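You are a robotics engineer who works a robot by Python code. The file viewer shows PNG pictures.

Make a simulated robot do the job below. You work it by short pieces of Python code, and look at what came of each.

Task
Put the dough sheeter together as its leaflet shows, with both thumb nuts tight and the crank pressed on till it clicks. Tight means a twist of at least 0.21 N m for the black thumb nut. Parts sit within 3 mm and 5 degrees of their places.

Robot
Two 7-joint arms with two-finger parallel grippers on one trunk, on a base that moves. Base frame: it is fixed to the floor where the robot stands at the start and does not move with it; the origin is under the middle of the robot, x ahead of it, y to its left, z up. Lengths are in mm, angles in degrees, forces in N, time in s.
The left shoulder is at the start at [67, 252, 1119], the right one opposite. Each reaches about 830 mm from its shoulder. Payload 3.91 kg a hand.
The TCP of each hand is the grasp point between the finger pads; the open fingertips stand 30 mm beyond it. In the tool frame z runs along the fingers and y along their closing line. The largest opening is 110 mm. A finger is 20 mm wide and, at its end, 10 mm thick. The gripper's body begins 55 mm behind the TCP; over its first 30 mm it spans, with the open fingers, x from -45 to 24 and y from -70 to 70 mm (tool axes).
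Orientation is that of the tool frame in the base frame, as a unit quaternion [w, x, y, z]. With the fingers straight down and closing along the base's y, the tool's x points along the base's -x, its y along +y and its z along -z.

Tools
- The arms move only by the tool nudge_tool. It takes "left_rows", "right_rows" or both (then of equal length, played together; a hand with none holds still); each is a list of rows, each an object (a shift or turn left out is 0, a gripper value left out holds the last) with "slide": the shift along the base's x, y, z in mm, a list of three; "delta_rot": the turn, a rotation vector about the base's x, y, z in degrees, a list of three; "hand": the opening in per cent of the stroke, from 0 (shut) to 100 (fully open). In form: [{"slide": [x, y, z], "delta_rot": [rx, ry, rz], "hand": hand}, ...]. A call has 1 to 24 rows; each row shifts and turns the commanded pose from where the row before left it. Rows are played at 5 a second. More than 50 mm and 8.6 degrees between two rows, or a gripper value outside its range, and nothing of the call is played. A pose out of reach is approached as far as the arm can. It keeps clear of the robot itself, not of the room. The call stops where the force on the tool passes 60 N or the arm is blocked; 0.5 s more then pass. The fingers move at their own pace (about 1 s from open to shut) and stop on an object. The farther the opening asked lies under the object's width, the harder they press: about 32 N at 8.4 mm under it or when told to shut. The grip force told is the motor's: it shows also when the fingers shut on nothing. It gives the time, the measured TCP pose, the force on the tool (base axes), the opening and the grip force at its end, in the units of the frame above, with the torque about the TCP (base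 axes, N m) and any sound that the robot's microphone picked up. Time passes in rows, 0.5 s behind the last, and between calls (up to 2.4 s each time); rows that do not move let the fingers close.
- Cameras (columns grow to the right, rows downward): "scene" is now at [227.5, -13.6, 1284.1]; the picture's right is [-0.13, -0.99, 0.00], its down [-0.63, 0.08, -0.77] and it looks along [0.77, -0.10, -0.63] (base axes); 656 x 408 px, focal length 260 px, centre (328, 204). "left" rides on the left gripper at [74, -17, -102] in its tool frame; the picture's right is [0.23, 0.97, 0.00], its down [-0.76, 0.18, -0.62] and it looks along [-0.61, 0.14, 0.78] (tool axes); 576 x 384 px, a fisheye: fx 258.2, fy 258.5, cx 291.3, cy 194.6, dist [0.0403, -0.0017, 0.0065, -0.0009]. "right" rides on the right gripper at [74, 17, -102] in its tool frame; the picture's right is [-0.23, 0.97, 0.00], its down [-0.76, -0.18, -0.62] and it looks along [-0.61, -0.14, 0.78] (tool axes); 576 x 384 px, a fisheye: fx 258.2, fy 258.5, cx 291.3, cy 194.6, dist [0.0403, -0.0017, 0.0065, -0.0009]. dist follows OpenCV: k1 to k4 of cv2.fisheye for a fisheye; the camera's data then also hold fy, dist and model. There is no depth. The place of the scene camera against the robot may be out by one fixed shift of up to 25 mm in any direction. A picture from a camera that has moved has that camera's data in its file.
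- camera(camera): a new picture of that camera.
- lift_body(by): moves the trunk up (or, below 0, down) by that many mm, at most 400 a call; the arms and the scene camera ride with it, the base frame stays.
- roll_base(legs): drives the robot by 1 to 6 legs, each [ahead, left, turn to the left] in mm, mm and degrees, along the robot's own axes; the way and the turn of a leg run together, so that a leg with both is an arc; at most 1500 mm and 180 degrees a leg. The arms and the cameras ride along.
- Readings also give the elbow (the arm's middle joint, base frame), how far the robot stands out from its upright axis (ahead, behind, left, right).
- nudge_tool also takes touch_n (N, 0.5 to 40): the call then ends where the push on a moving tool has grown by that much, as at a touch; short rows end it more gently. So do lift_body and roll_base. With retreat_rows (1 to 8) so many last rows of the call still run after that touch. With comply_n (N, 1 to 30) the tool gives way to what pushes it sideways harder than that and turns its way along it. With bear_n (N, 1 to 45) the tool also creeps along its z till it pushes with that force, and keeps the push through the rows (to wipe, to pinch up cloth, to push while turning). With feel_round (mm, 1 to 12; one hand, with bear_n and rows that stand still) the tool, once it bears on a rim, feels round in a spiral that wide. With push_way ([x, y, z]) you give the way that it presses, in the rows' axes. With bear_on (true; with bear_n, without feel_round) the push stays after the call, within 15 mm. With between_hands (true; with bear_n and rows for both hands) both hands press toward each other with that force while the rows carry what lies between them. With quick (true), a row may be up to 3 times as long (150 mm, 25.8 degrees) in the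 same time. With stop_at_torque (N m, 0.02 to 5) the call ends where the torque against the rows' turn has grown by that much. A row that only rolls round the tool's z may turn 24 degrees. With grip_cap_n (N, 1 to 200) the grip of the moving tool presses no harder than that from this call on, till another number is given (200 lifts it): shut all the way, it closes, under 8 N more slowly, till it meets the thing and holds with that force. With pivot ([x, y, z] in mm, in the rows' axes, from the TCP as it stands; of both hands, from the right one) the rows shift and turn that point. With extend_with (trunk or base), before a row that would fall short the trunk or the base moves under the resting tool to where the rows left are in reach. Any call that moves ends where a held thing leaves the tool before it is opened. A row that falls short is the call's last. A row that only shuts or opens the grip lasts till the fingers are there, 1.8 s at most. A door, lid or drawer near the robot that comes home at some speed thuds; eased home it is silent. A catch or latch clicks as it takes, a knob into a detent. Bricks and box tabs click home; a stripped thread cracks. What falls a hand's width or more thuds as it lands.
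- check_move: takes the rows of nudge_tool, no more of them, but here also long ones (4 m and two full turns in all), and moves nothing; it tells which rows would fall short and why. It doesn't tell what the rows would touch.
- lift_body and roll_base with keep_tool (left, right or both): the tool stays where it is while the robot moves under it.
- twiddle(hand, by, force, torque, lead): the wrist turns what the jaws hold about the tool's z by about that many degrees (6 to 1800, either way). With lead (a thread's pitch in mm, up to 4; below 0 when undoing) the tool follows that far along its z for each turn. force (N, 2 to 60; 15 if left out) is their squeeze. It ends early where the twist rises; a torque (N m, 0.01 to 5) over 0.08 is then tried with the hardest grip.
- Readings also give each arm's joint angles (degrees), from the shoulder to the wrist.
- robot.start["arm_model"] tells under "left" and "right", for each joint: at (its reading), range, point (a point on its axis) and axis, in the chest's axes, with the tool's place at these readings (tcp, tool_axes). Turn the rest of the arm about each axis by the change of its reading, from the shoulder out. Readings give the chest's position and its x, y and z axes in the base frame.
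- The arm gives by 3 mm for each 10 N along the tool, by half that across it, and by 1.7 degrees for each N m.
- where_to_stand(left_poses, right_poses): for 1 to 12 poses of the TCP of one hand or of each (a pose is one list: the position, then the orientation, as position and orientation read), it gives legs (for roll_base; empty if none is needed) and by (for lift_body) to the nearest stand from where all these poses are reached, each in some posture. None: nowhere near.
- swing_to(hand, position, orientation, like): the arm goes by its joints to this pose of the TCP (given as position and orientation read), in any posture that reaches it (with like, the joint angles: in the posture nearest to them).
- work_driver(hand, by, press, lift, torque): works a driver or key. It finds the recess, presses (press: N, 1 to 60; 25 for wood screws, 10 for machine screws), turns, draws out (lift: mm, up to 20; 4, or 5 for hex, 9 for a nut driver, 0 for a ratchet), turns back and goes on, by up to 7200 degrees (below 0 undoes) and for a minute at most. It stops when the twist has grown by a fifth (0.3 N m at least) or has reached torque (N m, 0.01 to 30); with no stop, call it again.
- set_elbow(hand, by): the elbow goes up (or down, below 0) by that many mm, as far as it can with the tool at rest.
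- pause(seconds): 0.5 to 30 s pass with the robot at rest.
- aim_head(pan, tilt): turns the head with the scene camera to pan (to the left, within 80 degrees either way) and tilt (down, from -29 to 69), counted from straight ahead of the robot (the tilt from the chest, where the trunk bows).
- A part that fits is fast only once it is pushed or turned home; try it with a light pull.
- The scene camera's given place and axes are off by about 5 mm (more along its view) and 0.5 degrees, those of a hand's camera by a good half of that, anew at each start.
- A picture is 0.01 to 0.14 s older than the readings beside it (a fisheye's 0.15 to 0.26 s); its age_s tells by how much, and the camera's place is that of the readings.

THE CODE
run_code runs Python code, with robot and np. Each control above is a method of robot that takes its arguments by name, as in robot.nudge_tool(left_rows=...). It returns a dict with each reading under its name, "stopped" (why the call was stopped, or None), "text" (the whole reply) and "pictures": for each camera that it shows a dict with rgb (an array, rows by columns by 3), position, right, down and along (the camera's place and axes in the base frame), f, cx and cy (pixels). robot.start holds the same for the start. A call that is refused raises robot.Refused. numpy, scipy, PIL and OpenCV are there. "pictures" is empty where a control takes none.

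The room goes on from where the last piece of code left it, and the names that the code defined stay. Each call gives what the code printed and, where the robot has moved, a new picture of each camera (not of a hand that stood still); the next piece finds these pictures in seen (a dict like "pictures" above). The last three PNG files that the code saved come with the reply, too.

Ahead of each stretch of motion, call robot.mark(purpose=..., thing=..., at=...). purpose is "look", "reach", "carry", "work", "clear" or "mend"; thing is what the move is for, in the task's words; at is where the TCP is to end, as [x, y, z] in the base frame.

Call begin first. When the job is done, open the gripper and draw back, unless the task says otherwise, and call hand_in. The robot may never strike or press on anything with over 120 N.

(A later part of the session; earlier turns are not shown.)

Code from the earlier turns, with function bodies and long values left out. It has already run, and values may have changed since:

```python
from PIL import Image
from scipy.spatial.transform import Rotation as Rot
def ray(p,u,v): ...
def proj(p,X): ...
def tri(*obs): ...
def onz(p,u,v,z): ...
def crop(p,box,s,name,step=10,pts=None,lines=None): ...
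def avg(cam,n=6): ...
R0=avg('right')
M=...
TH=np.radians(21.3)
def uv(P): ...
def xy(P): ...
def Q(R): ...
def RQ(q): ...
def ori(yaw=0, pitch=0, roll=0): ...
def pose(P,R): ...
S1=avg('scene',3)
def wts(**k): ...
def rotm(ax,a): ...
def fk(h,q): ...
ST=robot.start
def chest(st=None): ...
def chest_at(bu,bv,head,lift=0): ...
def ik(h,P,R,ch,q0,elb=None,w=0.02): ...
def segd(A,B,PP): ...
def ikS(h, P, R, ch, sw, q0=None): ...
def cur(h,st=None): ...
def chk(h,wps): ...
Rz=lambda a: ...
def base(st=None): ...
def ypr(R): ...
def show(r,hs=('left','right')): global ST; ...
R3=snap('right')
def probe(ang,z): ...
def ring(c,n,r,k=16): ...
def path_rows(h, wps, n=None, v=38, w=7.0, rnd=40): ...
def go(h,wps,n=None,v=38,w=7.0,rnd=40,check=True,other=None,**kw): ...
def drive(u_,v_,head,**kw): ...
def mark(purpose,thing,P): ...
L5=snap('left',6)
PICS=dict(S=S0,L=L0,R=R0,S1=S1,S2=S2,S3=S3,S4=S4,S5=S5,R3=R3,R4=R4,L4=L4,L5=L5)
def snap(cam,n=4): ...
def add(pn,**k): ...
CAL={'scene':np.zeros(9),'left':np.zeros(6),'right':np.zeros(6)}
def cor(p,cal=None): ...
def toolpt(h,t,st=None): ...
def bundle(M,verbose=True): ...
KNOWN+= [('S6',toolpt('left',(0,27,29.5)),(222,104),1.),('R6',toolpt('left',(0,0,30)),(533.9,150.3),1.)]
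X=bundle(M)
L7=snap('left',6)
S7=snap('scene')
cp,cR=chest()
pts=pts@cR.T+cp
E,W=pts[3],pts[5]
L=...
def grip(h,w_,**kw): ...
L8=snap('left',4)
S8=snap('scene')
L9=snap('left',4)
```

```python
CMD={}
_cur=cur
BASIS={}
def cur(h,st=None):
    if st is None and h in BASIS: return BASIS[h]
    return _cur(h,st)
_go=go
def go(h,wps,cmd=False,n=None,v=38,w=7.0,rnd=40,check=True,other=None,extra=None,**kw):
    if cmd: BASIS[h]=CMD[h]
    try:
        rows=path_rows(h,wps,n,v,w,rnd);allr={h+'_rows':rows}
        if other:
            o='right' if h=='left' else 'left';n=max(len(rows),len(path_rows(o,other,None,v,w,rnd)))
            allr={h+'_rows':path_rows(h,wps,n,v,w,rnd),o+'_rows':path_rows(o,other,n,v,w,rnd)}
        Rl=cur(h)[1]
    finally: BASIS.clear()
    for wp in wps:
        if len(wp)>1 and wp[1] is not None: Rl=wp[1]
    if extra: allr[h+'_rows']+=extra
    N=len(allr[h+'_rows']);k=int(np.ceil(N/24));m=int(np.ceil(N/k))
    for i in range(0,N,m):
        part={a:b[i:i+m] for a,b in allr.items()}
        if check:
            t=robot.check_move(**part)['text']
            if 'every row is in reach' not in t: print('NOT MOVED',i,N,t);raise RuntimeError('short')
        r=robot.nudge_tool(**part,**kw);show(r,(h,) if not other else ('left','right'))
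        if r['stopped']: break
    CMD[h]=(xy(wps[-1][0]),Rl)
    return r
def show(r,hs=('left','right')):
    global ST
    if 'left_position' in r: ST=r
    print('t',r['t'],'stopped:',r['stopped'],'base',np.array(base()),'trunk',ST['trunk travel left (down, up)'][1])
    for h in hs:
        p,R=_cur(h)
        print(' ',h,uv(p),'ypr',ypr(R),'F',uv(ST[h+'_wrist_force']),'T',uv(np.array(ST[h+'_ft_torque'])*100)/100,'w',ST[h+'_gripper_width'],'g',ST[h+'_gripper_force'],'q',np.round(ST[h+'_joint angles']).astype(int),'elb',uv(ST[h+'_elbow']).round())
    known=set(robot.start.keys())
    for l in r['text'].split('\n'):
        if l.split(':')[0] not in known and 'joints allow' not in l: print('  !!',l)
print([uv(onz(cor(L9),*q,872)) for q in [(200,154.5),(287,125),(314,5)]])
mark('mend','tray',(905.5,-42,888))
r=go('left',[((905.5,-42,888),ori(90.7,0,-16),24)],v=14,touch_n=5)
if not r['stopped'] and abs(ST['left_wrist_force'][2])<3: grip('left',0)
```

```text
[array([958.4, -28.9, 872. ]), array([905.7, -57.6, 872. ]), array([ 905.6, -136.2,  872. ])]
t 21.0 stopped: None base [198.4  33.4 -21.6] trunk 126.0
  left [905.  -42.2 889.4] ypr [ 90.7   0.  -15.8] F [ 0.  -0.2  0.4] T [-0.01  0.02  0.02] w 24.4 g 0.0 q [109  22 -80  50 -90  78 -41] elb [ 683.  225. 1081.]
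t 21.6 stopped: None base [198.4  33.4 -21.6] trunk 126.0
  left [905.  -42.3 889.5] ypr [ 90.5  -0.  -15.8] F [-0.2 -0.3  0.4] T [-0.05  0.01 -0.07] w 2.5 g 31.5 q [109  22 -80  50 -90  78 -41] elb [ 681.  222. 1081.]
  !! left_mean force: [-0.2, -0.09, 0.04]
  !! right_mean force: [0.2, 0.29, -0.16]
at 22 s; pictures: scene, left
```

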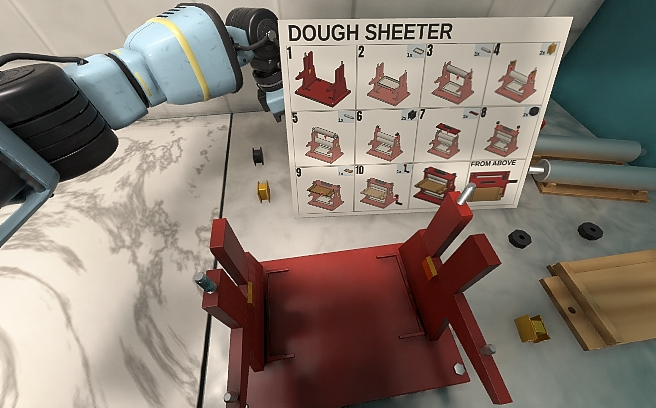

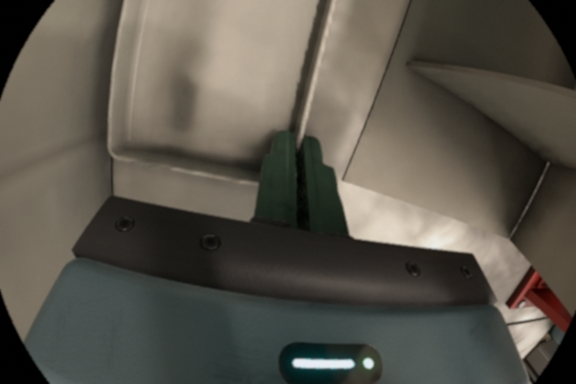

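```python
mark('mend','tray',(900,63,890))
go('left',[((900,63,890.5),ori(89.5,0,-16))],v=25)
grip('left',20)
mark('reach','tray',(900,8,888))
go('left',[((899.5,8,888),ori(89.3,0,0))],v=25)
L10=snap('left',4)
crop(cor(L10),(100,0,400,230),4,'a.png',pts=[xy((900,76,872)),xy((1009,76,872)),xy((899.5,8,872)),xy((899,-50,872))])
```

```text
t 23.1 stopped: None base [198.4  33.4 -21.6] trunk 126.0
  left [899.   63.6 889.5] ypr [ 89.5   0.2 -15.8] F [-0.6 -0.4 -0.4] T [0.15 0.04 0.02] w 2.5 g 32.0 q [106  40 -79  68 -89  78 -43] elb [ 675.  329. 1078.]
t 23.6 stopped: None base [198.4  33.5 -21.6] trunk 126.0
  left [899.1  64.  889.4] ypr [ 89.5  -0.1 -16.2] F [0.4 0.2 0. ] T [-0.01 -0.02 -0.02] w 20.5 g 0.1 q [106  40 -79  68 -89  78 -43] elb [ 673.  328. 1074.]
  !! left_mean force: [-0.07, -0.21, -0.2]
  !! right_mean force: [0.13, -0.17, -0.02]
t 24.9 stopped: None base [198.4  33.4 -21.6] trunk 126.0
  left [899.8   8.5 888.6] ypr [89.5  0.1 -0.2] F [-0.  -0.1  1. ] T [0.01 0.02 0.  ] w 20.5 g 0.0 q [112  23 -86  53 -96  88 -39] elb [ 682.  229. 1091.]
at 25 s; pictures: scene, left, a.png
```

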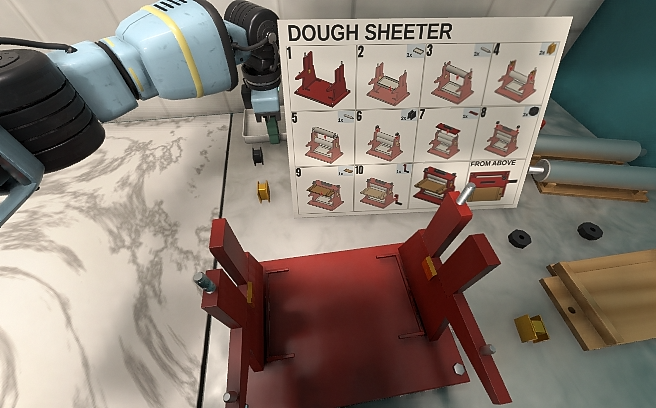

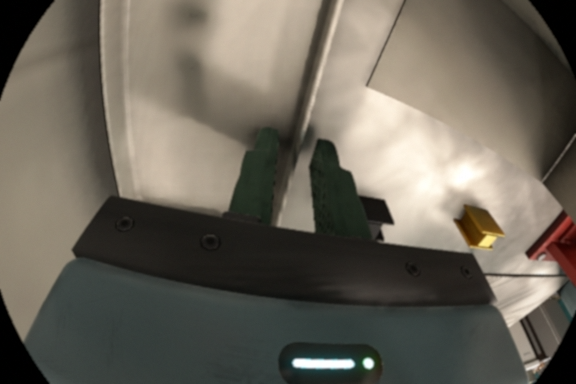

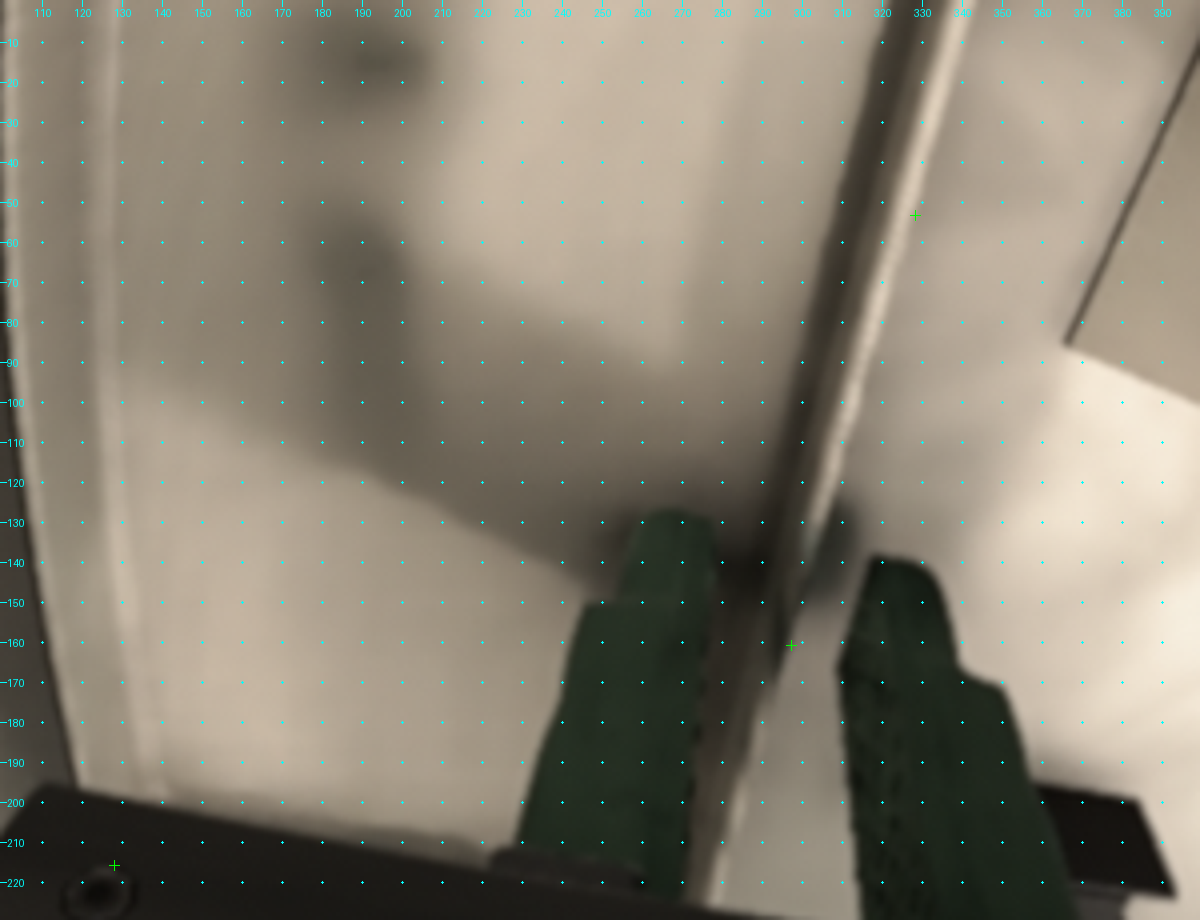

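```python
def chest_at(bu,bv,head):
    x,y,hd=ST['robot x, y, heading'];cp,cR=chest();R0_=rotm((0,0,1),np.radians(hd));R1=rotm((0,0,1),TH+np.radians(head))
    return xy([bu,bv,0])+R1@R0_.T@(cp-[x,y,0]),R1@R0_.T@cR
go('left',[((899.8,8.5,887),None,0)],extra=[{'hand':0}])
G_tray=cur('left');S10=snap('scene')
mark('carry','tray',(461,-44,897))
go('left',[((897,20,935),None),((885,130,1010),None),((850,150,1150),None),((660,130,1170),None)],v=34)
S11=snap('scene')
for h,P,R in [('left',(461,-44,897),ori(89)),('left',(461,-44,1130),ori(89)),('right',(665,-624,895),ori(-106)),('right',(745,-640,895),ori(-106)),('right',(515,-73,985),ori(-91)),('right',(515,-73,1120),ori(-91)),('left',(725,32,900),ori(0,20)),('left',(830,44,890),ori(0,20)),('left',(505,42,1030),ori(0,20)),('left',(505,42,1130),ori(0,20)),('right',(437,-324,900),ori(0,0)),('right',(514,-188,1130),ori(0,0))]:
    for sw in (45,80):
        q,d,E,W=ikS(h,xy(P),R,chest_at(100,-170,0),sw)
        print(h,P,sw,None if q is None else (q.round(),round(d),uv(E)))
```

```text
t 25.3 stopped: None base [198.4  33.4 -21.6] trunk 126.0
  left [899.2   7.1 887.8] ypr [89.6  0.1  0.3] F [ 0.2 -0.3  0. ] T [-0.13  0.02  0.  ] w 2.6 g 31.9 q [112  23 -86  53 -96  88 -39] elb [ 684.  228. 1091.]
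t 29.1 stopped: None base [198.4  33.5 -21.6] trunk 126.0
  left [ 661.   131.6 1170.4] ypr [89.5  0.   0.2] F [ 0.2  0.8 -1.8] T [0.08 0.12 0.  ] w 2.6 g 31.7 q [153  54 -90 113 -59 108  -5] elb [ 611.  415. 1252.]
left (461, -44, 897) 45 (array([ 154.,   20., -136.,  130.,  -78.,   46.,   -0.]), 327, array([ 433.7,  181.3, 1296.2]))
left (461, -44, 897) 80 (array([ 125.,   36., -104.,  130.,  -92.,   78.,    3.]), 327, array([ 449.8,  258. , 1149.9]))
left (461, -44, 1130) 45 (array([ 181.,   28., -124.,  118.,  -39.,   73.,  -26.]), 380, array([ 316.4,  219.8, 1389.1]))
left (461, -44, 1130) 80 (array([148.,  35., -87., 118., -58.,  96.,  -6.]), 380, array([ 410.9,  256.6, 1271.1]))
right (665, -624, 895) 45 (array([-32., 135.,  26.,  76., -55.,  60., -65.]), 543, array([ 390.2, -641.9, 1224.5]))
right (665, -624, 895) 80 (array([-57., 122.,  75.,  76., -85.,  81., -57.]), 543, array([ 365.9, -683.7, 1132.8]))
right (745, -640, 895) 45 (array([-50., 146.,  39.,  40., -48.,  72., -80.]), 623, array([ 450.2, -587.2, 1159.7]))
right (745, -640, 895) 80 (array([-62., 140.,  80.,  40., -82.,  83., -75.]), 623, array([ 439.8, -606.9, 1117.1]))
right (515, -73, 985) 45 (array([-28., 187.,  63.,  91., -52.,  64.,  -9.]), 493, array([ 442.8, -347.9, 1295.5]))
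right (515, -73, 985) 80 (array([-51., 181.,  87.,  91., -79.,  87.,   2.]), 493, array([ 491.1, -380.6, 1186.3]))
right (515, -73, 1120) 45 (array([-18., 185.,  71.,  81., -42.,  79., -15.]), 525, array([ 408.9, -360.8, 1344.5]))
right (515, -73, 1120) 80 (array([-40., 182.,  97.,  81., -69.,  99.,  -2.]), 525, array([ 470.1, -372.9, 1252.1]))
left (725, 32, 900) 45 (array([ 144.,   23., -140.,   88.,  -80.,   43., -121.]), 501, array([ 456.4,  197.6, 1240.9]))
left (725, 32, 900) 80 (array([ 121.,   35., -103.,   88., -104.,   68., -122.]), 501, array([ 453.1,  254.2, 1134.1]))
left (830, 44, 890) 45 (array([ 130.,   13., -137.,   50.,  -60.,   49., -150.]), 605, array([ 490.3,  140.5, 1170.8]))
left (830, 44, 890) 80 (array([ 117.,   19., -101.,   50.,  -94.,   64., -146.]), 605, array([ 487.2,  170.8, 1113.3]))
left (505, 42, 1030) 45 (array([ 183.,   36., -145.,  137.,  -79.,   49., -101.]), 293, array([ 302.8,  268.7, 1366.8]))
left (505, 42, 1030) 80 (array([ 146.,   54., -102.,  137.,  -91.,   83.,  -98.]), 293, array([ 359.5,  339.7, 1221.3]))
left (505, 42, 1130) 45 (array([ 195.,   36., -142.,  128.,  -57.,   59., -119.]), 336, array([ 247.9,  269.3, 1390.4]))
left (505, 42, 1130) 80 (array([ 158.,   52.,  -98.,  128.,  -75.,   89., -105.]), 336, array([ 339.6,  331.1, 1268.9]))
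right (437, -324, 900) 45 (array([-22., 154.,  39., 137., -83.,  45., -88.]), 289, array([ 414.8, -545.2, 1304.2]))
right (437, -324, 900) 80 (array([-54., 136.,  74., 137., -94.,  79., -87.]), 289, array([ 423.9, -626. , 1152.6]))
right (514, -188, 1130) 45 (array([ -11.,  167.,   64.,   99.,  -41.,   76., -112.]), 461, array([ 383.2, -462.7, 1372. ]))
right (514, -188, 1130) 80 (array([-37., 163.,  95.,  99., -64.,  98., -95.]), 461, array([ 459.8, -486.7, 1264.2]))
at 29 s; pictures: scene, left
```

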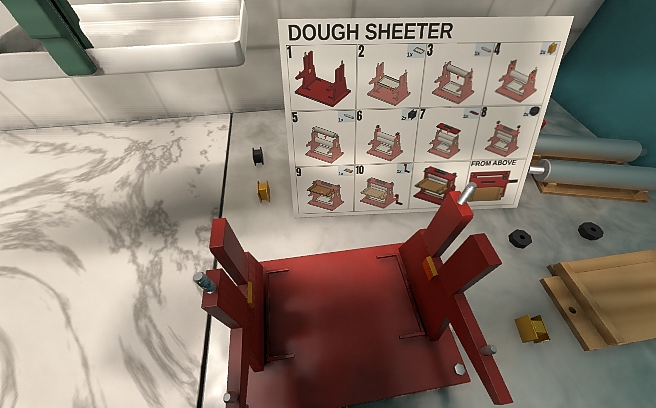

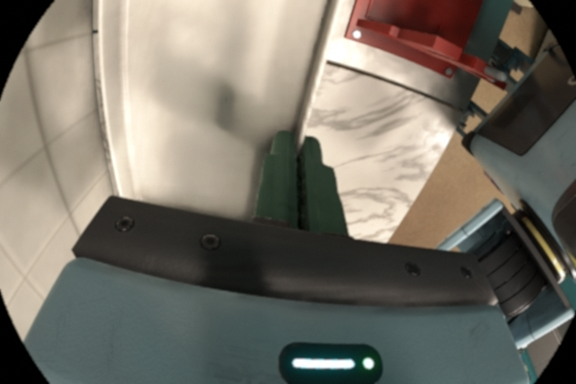

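```python
mark('carry','tray',(461,-44,897))
drive(110,-150,0)
go('left',[((461,-44,1130),ori(89.3))])
S12=snap('scene');L12=snap('left')
crop(S12,(20,100,340,380),4.2,'a.png')
```

```text
t 31.9 stopped: None base [ 112.6 -144.     0.3] trunk 126.0
  left [ 505.6  112.6 1170.2] ypr [111.3  -0.1   0.1] F [-0.3  0.2 -1.6] T [0.03 0.12 0.06] w 2.6 g 32.1 q [153  54 -90 112 -59 108  -5] elb [ 356.  359. 1255.]
  right [ 460.5 -398.6 1304.1] ypr [ 0.4 -0.1  0. ] F [-0.4  0.7  0.8] T [-0.02 -0.    0.01] w 110.2 g 0.1 q [  14  138   56   98  -35  107 -132] elb [ 259. -601. 1378.]
t 33.5 stopped: None base [ 112.5 -144.2    0.3] trunk 126.0
  left [ 461.6  -45.8 1130.8] ypr [89.2  0.2 -0. ] F [ 1.   0.4 -1.9] T [0.05 0.09 0.  ] w 2.6 g 32.0 q [150  32 -87 119 -57  94  -2] elb [ 428.  260. 1281.]
at 33 s; pictures: scene, right, left, a.png
```

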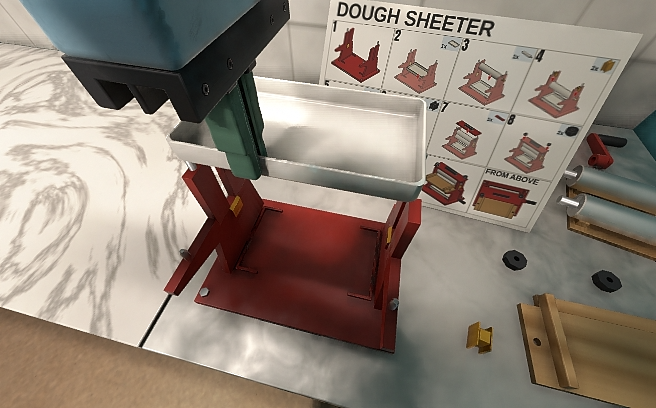

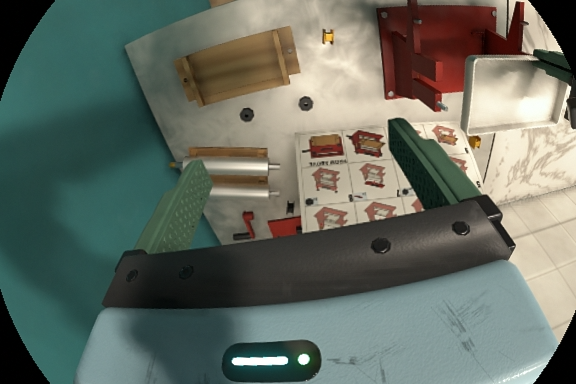

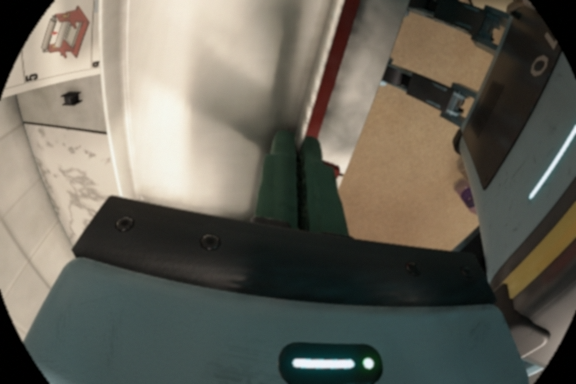

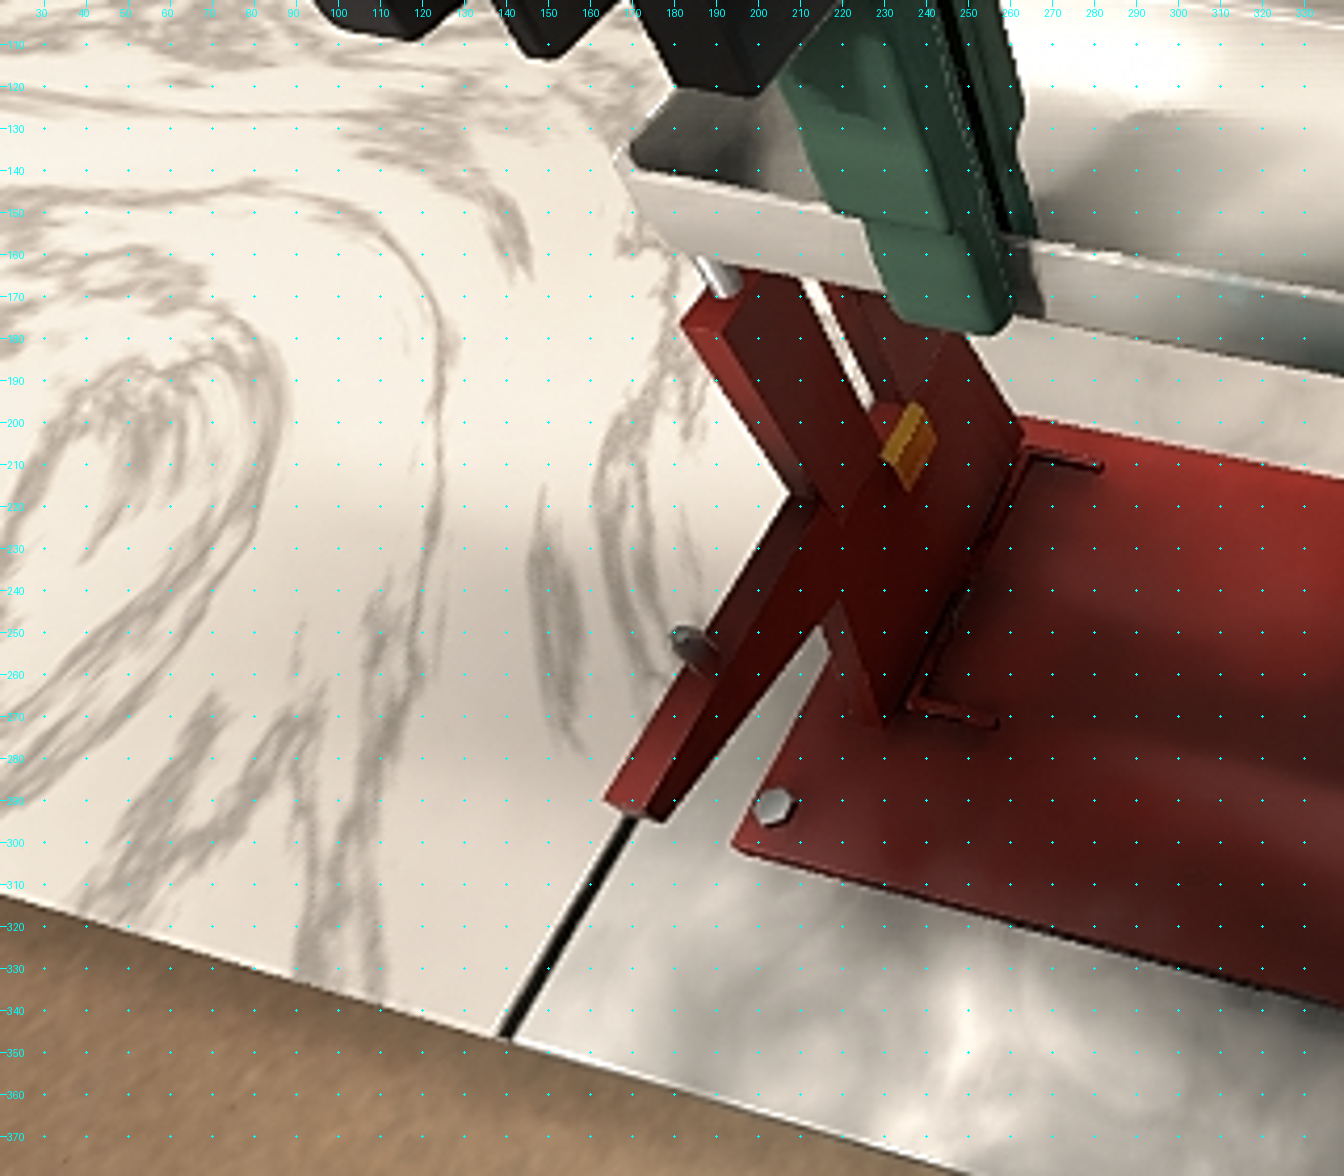

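```python
R12=snap('right')
FC=np.array([515.2,-73.0,0]);FY=-0.72
def F(a,b,z):
    c,s=np.cos(np.radians(FY)),np.sin(np.radians(FY));return xy(FC+[a*c-b*s,a*s+b*c,z])
def loop(P): return list(zip(P,P[1:]+P[:1]))
def frame_lines():
    L=[]
    for sv in (1,-1):
        for su in (1,-1):
            L+=loop([F(su*9.7,sv*110,1048),F(su*39.5,sv*110,1048),F(su*39.5,sv*121.3,1048),F(su*9.7,sv*121.3,1048)])
        L+=[(F(-58.5,sv*70,865),F(-58.5,sv*102,865)),(F(58.5,sv*70,865),F(58.5,sv*102,865)),(F(-58.5,sv*102,865),F(58.5,sv*102,865))]
    return L
def tray_lines(x0=-69,x1=127,y0=1.3,y1=-108.7,z=15.8):
    return loop([toolpt('left',t) for t in [(x0,y0,z),(x1,y0,z),(x1,y1,z),(x0,y1,z)]])
fp=[X[k] for k in ('studL_top','studR_top','pinL_top','pinR_top','boltR','boltL','baseFR','baseFL','boltRB','nutL','nutR','holeL','brassR')]
crop(cor(S12),(150,60,450,360),4.5,'a.png',pts=fp,lines=frame_lines()+tray_lines())
crop(cor(R12),(366,0,576,145),6.5,'b.png',pts=fp,lines=frame_lines()+tray_lines())
crop(cor(R12),(160,15,345,245),6,'c.png',pts=fp+[X[k] for k in ('rol1L','rol1R','rol2L','bridgeFR','holeR')])
```

```text
at 33 s; pictures: a.png, b.png, c.png
```

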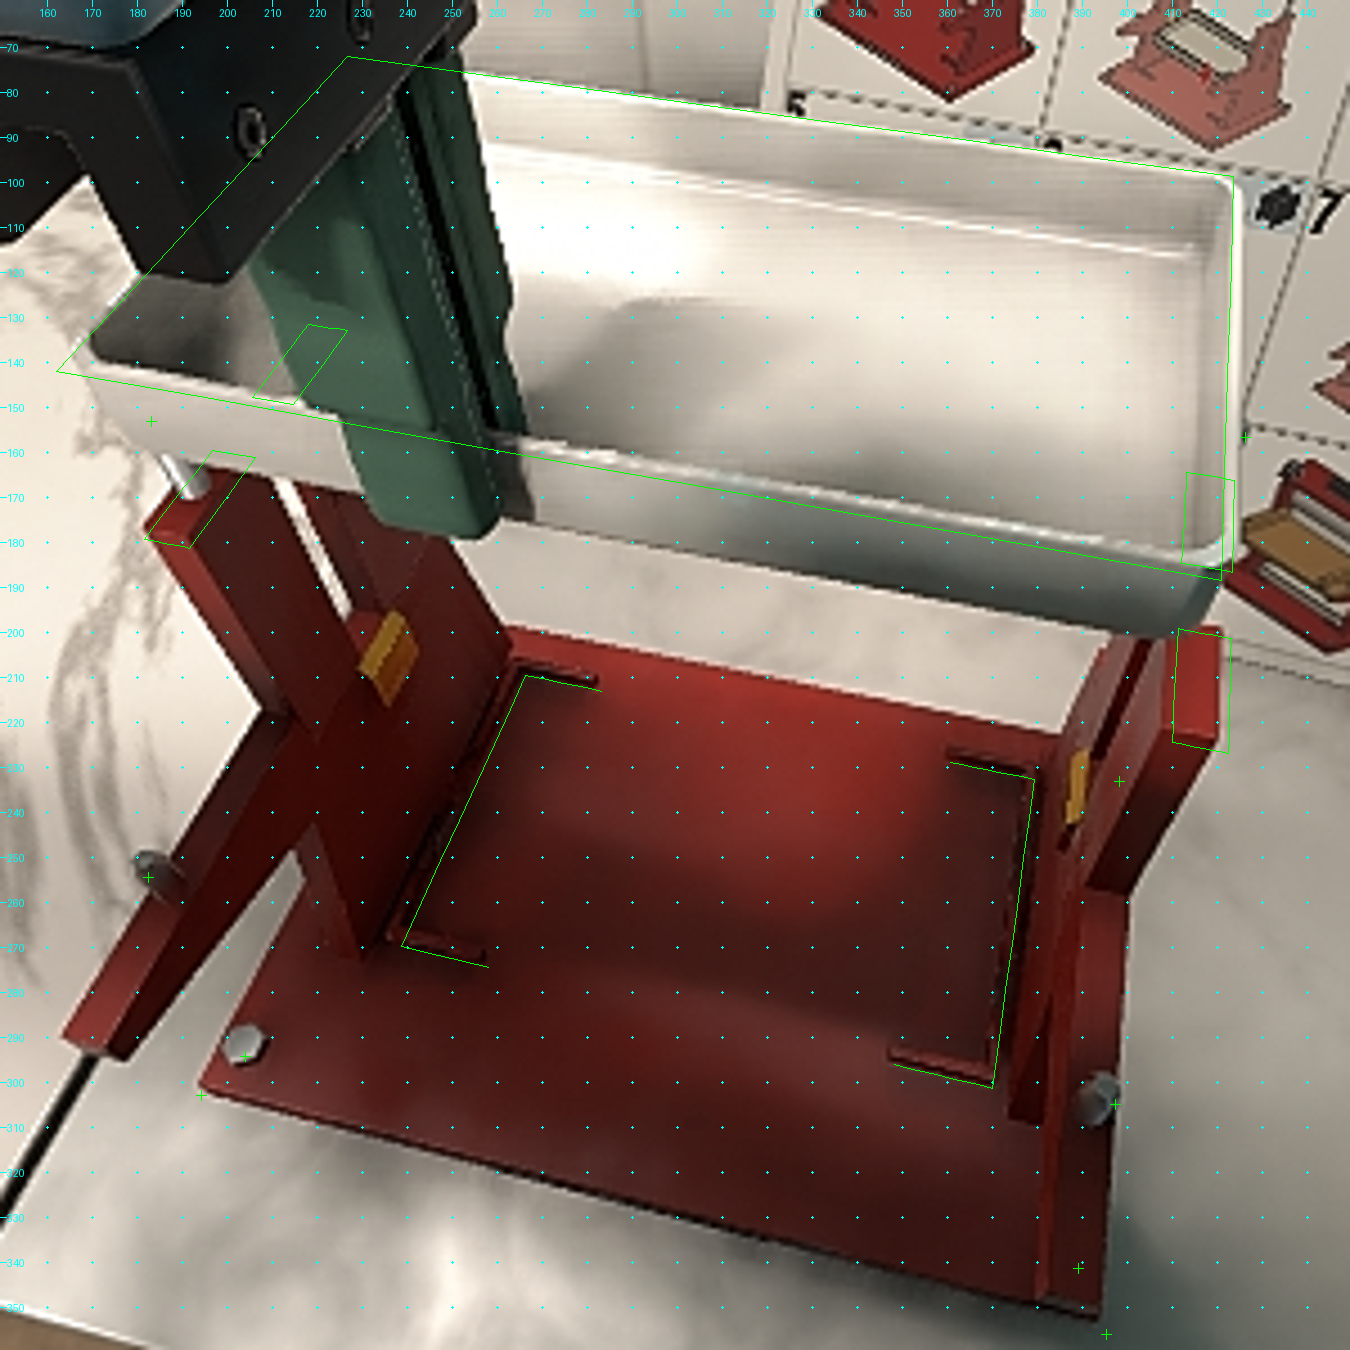

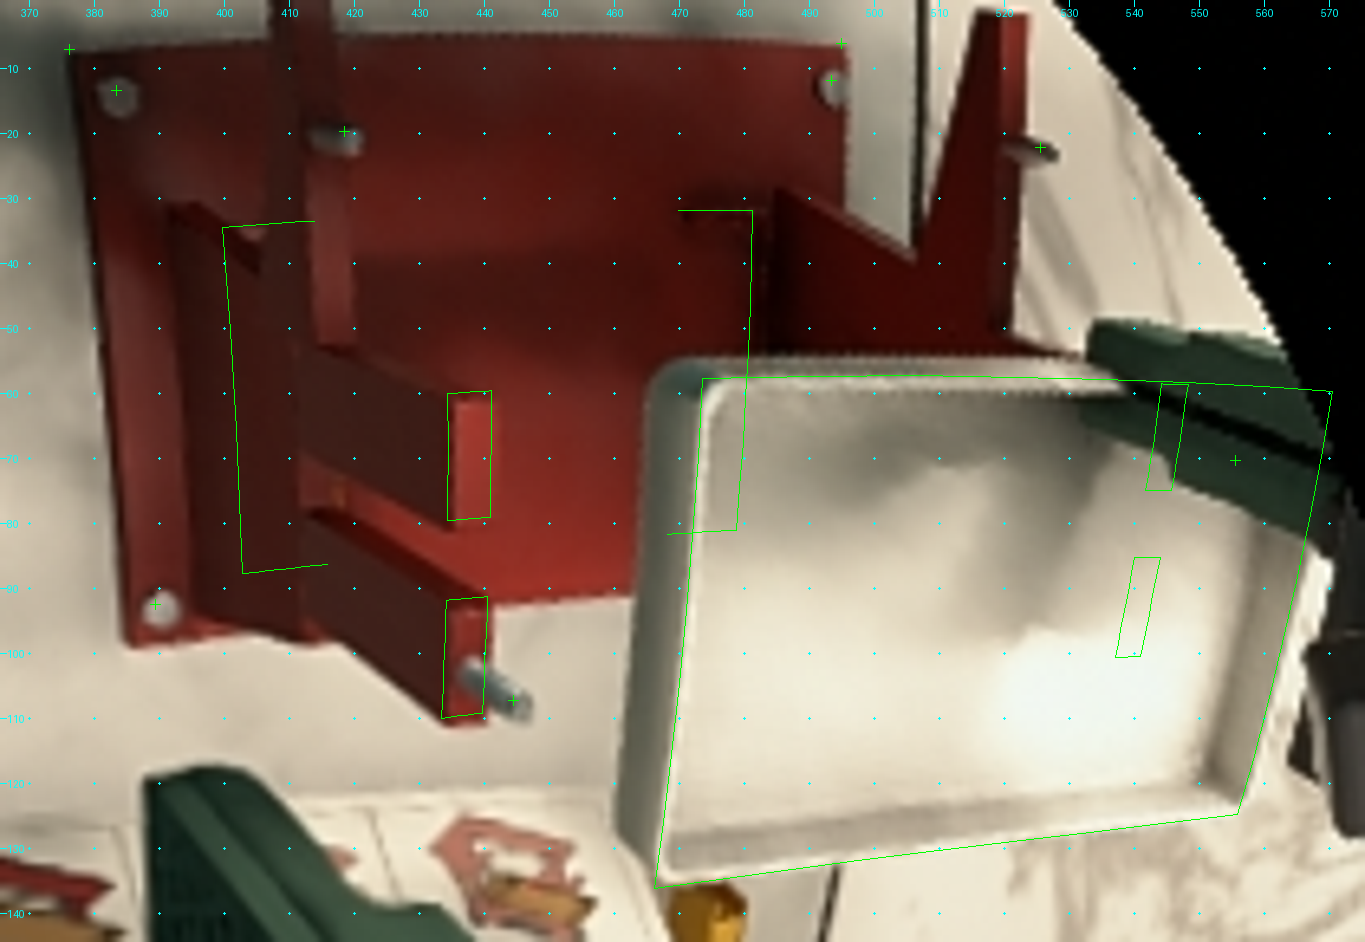

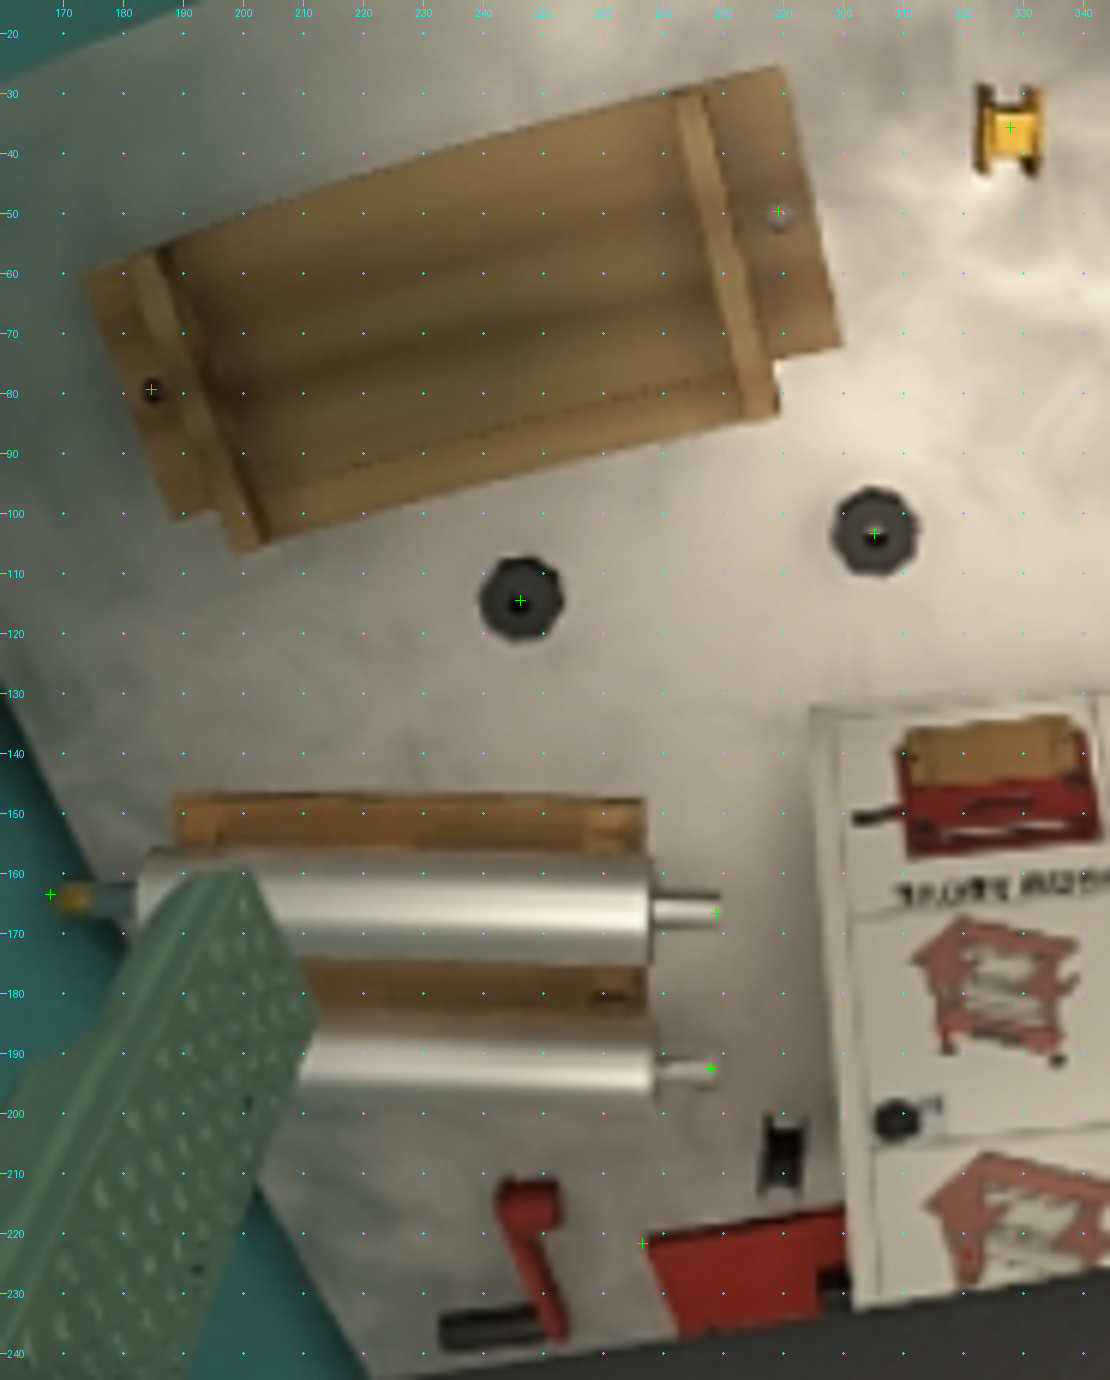

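```python
PICS.update(S12=S12,R12=R12)
add('S12',boltL=(204.2,291.5),baseFL=(193.5,300.6),baseFR=(393.9,352.6),pinL_top=(181.9,250.8),pinR_top=(395.3,301.1),postRF_fl=(409.1,221.7),postRF_fr=(420.4,223.7),postLF_fl=(181.3,176.8),ribLB=(282.2,209.9),ribLF=(257.3,271.1),ribRB=(359.5,225.9),ribRF=(347.1,293.1),armL_fl=(163.3,289.7),armL_fr=(172.2,292.2))
add('R12',boltR=(383.8,14.6),boltL=(494,12.9),boltRB=(390.1,93.3),baseBR=(385.2,99.3),pinR_top=(419.7,21.2),pinL_top=(527.3,23.2),studR_top=(445.3,108.4),postRF_fr=(435.3,61.7),postRF_fl=(441.7,61),postRF_br=(435.5,81),postRB_br=(434.3,111.5),postRB_bl=(440.7,110.9),baseFR=(376.4,8.1),baseFL=(495.7,6.9),nutL=(305.7,104),nutR=(246,115.2),holeL=(289.7,50.5),holeR=(185,79.7),brassR=(328.2,36.8),boardFL=(289.3,25.2),boardBL=(300.3,72.3),boardFR=(172.7,60.2),rol1L=(279.5,166.2),rol1R=(168.3,164.3),rol2L=(279,192.8),bridgeFR=(267,221.2),leafBR=(294.7,132.3))
KNOWN+=[('S12',toolpt('left',(0,10,29.5)),(245.5,177.7),1.5)]
for k,c in (('postRF_br','R'),('brassR','S'),('blackL','R'),('leafTR','R4'),('postRF_fl','S6'),('postRF_fl','S2')): M[k].pop(c,None)
for n_,p in PICS.items(): p['bow']=8.5 if n_ in('S3','S4','S5') else 28.
MODE='head'
def cor(p,cal=None):
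    c=(cal or CAL)[p['cam']]
    Rm=np.stack([p['right'],p['down'],p['along']],1)
    U,_,Vt=np.linalg.svd(Rm);Rm=U@Vt
    q=dict(p);q['position']=np.array(p['position'])+Rm@c[:3]
    if len(c)>6:
        Rh=rotm((0,0,1),np.radians(p.get('hd',0)))
        A={'head':Rh,'world':np.eye(3),'chest':Rh@rotm((0,1,0),np.radians(p.get('bow',28)-28)),'cam':Rm}[MODE]
        q['position']=q['position']+A@c[6:9]
    R2=Rm@Rot.from_rotvec(np.radians(c[3:6])).as_matrix()
    q['right'],q['down'],q['along']=R2.T
    return q
def rms(X):
    return {pn:round(float(np.sqrt(np.mean([np.sum((proj(cor(PICS[pn]),X[k])[0]-M[k][pn])**2) for k in X if pn in M[k]]))),2) for pn in PICS if any(pn in M[k] for k in X)}
RES={}
for MODE in ('head','world','chest','cam'):
    print(MODE);X=bundle(M,False);r_=rms(X);print(r_,np.mean(list(r_.values())),uv(X['studL_top']),uv(X['studR_top']),uv(X['seam']));RES[MODE]=({k:v.copy() for k,v in CAL.items()},X)
```

```text
head
scene [ 6.86 -0.32  9.89  0.07  0.4  -0.54  7.02 -1.59 -6.31] +- [1.36 1.4  1.2  0.04 0.04 0.03 0.81 1.42 1.45]
left [-2.03  5.09  2.42  0.2   0.11  0.26] +- [0.64 0.85 0.8  0.09 0.07 0.06]
right [-4.07 -3.62 -1.3  -0.08  0.02  0.28] +- [0.92 0.85 0.91 0.07 0.07 0.05]
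known [-0.08  0.02 -1.88 -0.17  0.4   0.37 -0.47  0.52 -0.13  0.25 -0.16  0.64
  1.45 -0.45]
{'S': 0.45, 'L': 0.76, 'R': 0.87, 'S2': 0.53, 'S4': 0.46, 'S5': 0.48, 'R3': 0.52, 'R4': 0.32, 'L4': 0.57, 'L5': 0.61, 'S6': 0.42, 'L6': 1.06, 'R6': 2.04, 'S12': 2.17, 'R12': 0.48} 0.7826666666666667 [ 490.2   45.  1072.9] [ 538.8 -187.8 1073.5] [1025.8  113.   850.7]
world
scene [  2.94  -5.13   6.02   0.04   0.38  -0.56   7.97  -6.28 -10.86] +- [0.53 0.81 0.77 0.04 0.03 0.03 0.48 0.6  1.2 ]
left [-3.27  5.3   0.98 -0.    0.18  0.23] +- [0.62 0.82 0.86 0.09 0.07 0.06]
right [-6.64 -1.65 -1.04 -0.1   0.17  0.29] +- [0.86 0.85 0.97 0.06 0.07 0.05]
known [-0.17 -0.69 -4.02 -1.43  0.07  1.39 -0.8   1.52 -0.47  1.34 -0.31 -0.18
 -0.24 -0.91]
{'S': 0.42, 'L': 0.62, 'R': 0.93, 'S2': 0.4, 'S4': 0.43, 'S5': 0.37, 'R3': 0.49, 'R4': 0.33, 'L4': 0.52, 'L5': 0.59, 'S6': 0.38, 'L6': 0.4, 'R6': 1.66, 'S12': 0.37, 'R12': 0.48} 0.5593333333333333 [ 491.4   44.1 1074.3] [ 540.2 -188.9 1074.6] [1026.7  112.7  852. ]
chest
scene [11.35 -0.55 14.64 -0.12  0.35 -0.48  3.28  2.04 -2.28] +- [1.01 1.05 0.72 0.05 0.04 0.04 0.65 1.09 0.63]
left [-2.1   5.43  2.51  0.31  0.11  0.33] +- [0.65 0.91 0.8  0.1  0.07 0.06]
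right [-4.87 -3.81 -1.73 -0.01 -0.01  0.34] +- [0.94 0.87 0.91 0.07 0.07 0.05]
known [ 0.07  2.37 -0.77  3.05  0.3   0.38 -0.59  0.39 -0.15 -0.42 -0.03  0.74
  1.5  -0.75]
{'S': 0.5, 'L': 0.83, 'R': 0.79, 'S2': 0.58, 'S4': 0.49, 'S5': 0.53, 'R3': 0.49, 'R4': 0.34, 'L4': 0.6, 'L5': 0.54, 'S6': 0.45, 'L6': 1.25, 'R6': 2.02, 'S12': 2.05, 'R12': 0.48} 0.796 [ 490.1   45.4 1072.7] [ 538.5 -188.  1072.8] [1027.1  113.7  848.1]
cam
scene [ 0.43 -0.12  1.47 -0.01  0.37 -0.57 10.31 -2.6  13.46] +- [2.97 2.94 4.95 0.04 0.04 0.03 3.   2.99 4.98]
left [-1.55  5.96 -1.04  0.17 -0.03  0.25] +- [0.64 0.94 0.71 0.1  0.07 0.06]
right [-5.4  -2.8  -6.06 -0.15 -0.1   0.28] +- [0.95 0.87 0.83 0.07 0.07 0.05]
known [ 0.26  4.21 -2.48  5.03  0.86  1.65 -0.52  1.79  0.44  1.16 -0.73  0.33
  1.83  0.35]
{'S': 0.71, 'L': 0.89, 'R': 0.83, 'S2': 0.55, 'S4': 0.52, 'S5': 0.55, 'R3': 0.55, 'R4': 0.39, 'L4': 0.53, 'L5': 0.43, 'S6': 0.48, 'L6': 1.66, 'R6': 1.96, 'S12': 2.16, 'R12': 0.46} 0.8446666666666668 [ 488.4   44.6 1076.2] [ 537.3 -188.6 1076.5] [1027.6  113.4  851.1]
at 33 s; pictures: none, as the robot has not moved
```

```python
def tiles(items,name,s=10,hw=12,cols=6):
    ims=[]
    for p,(a,b) in items:
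        crop(p,(a-hw,b-hw,a+hw,b+hw),s,'t.png',step=5);ims.append(Image.open('t.png').copy())
    W_=2*hw*s;o=Image.new('RGB',(W_*min(cols,len(ims)),W_*((len(ims)+cols-1)//cols)))
    for i,im in enumerate(ims): o.paste(im,(i%cols*W_,i//cols*W_))
    import os;os.remove('t.png');o.save(name)
def gam(p,g=0.5): return (255*(p['rgb']/255.)**g).astype(np.uint8)
tiles([(gam(L7),q) for q in [(125,224),(210,242),(413,269),(466,272)]]+[(gam(L5),(197,115)),(gam(L5),(390,156))]+[(gam(R3),q) for q in [(132,275),(186,272),(380,245),(461,228)]]+[(gam(R0),(200,159)),(gam(R3),(388,120))]+[(gam(S1),q) for q in [(293,160),(322,161),(406,162),(447,162)]]+[(gam(S12),q) for q in [(205,89),(229,63)]],'a.png')
crop(gam(S12),(40,0,310,190),5,'b.png')
```

```text
at 33 s; pictures: a.png, b.png
```

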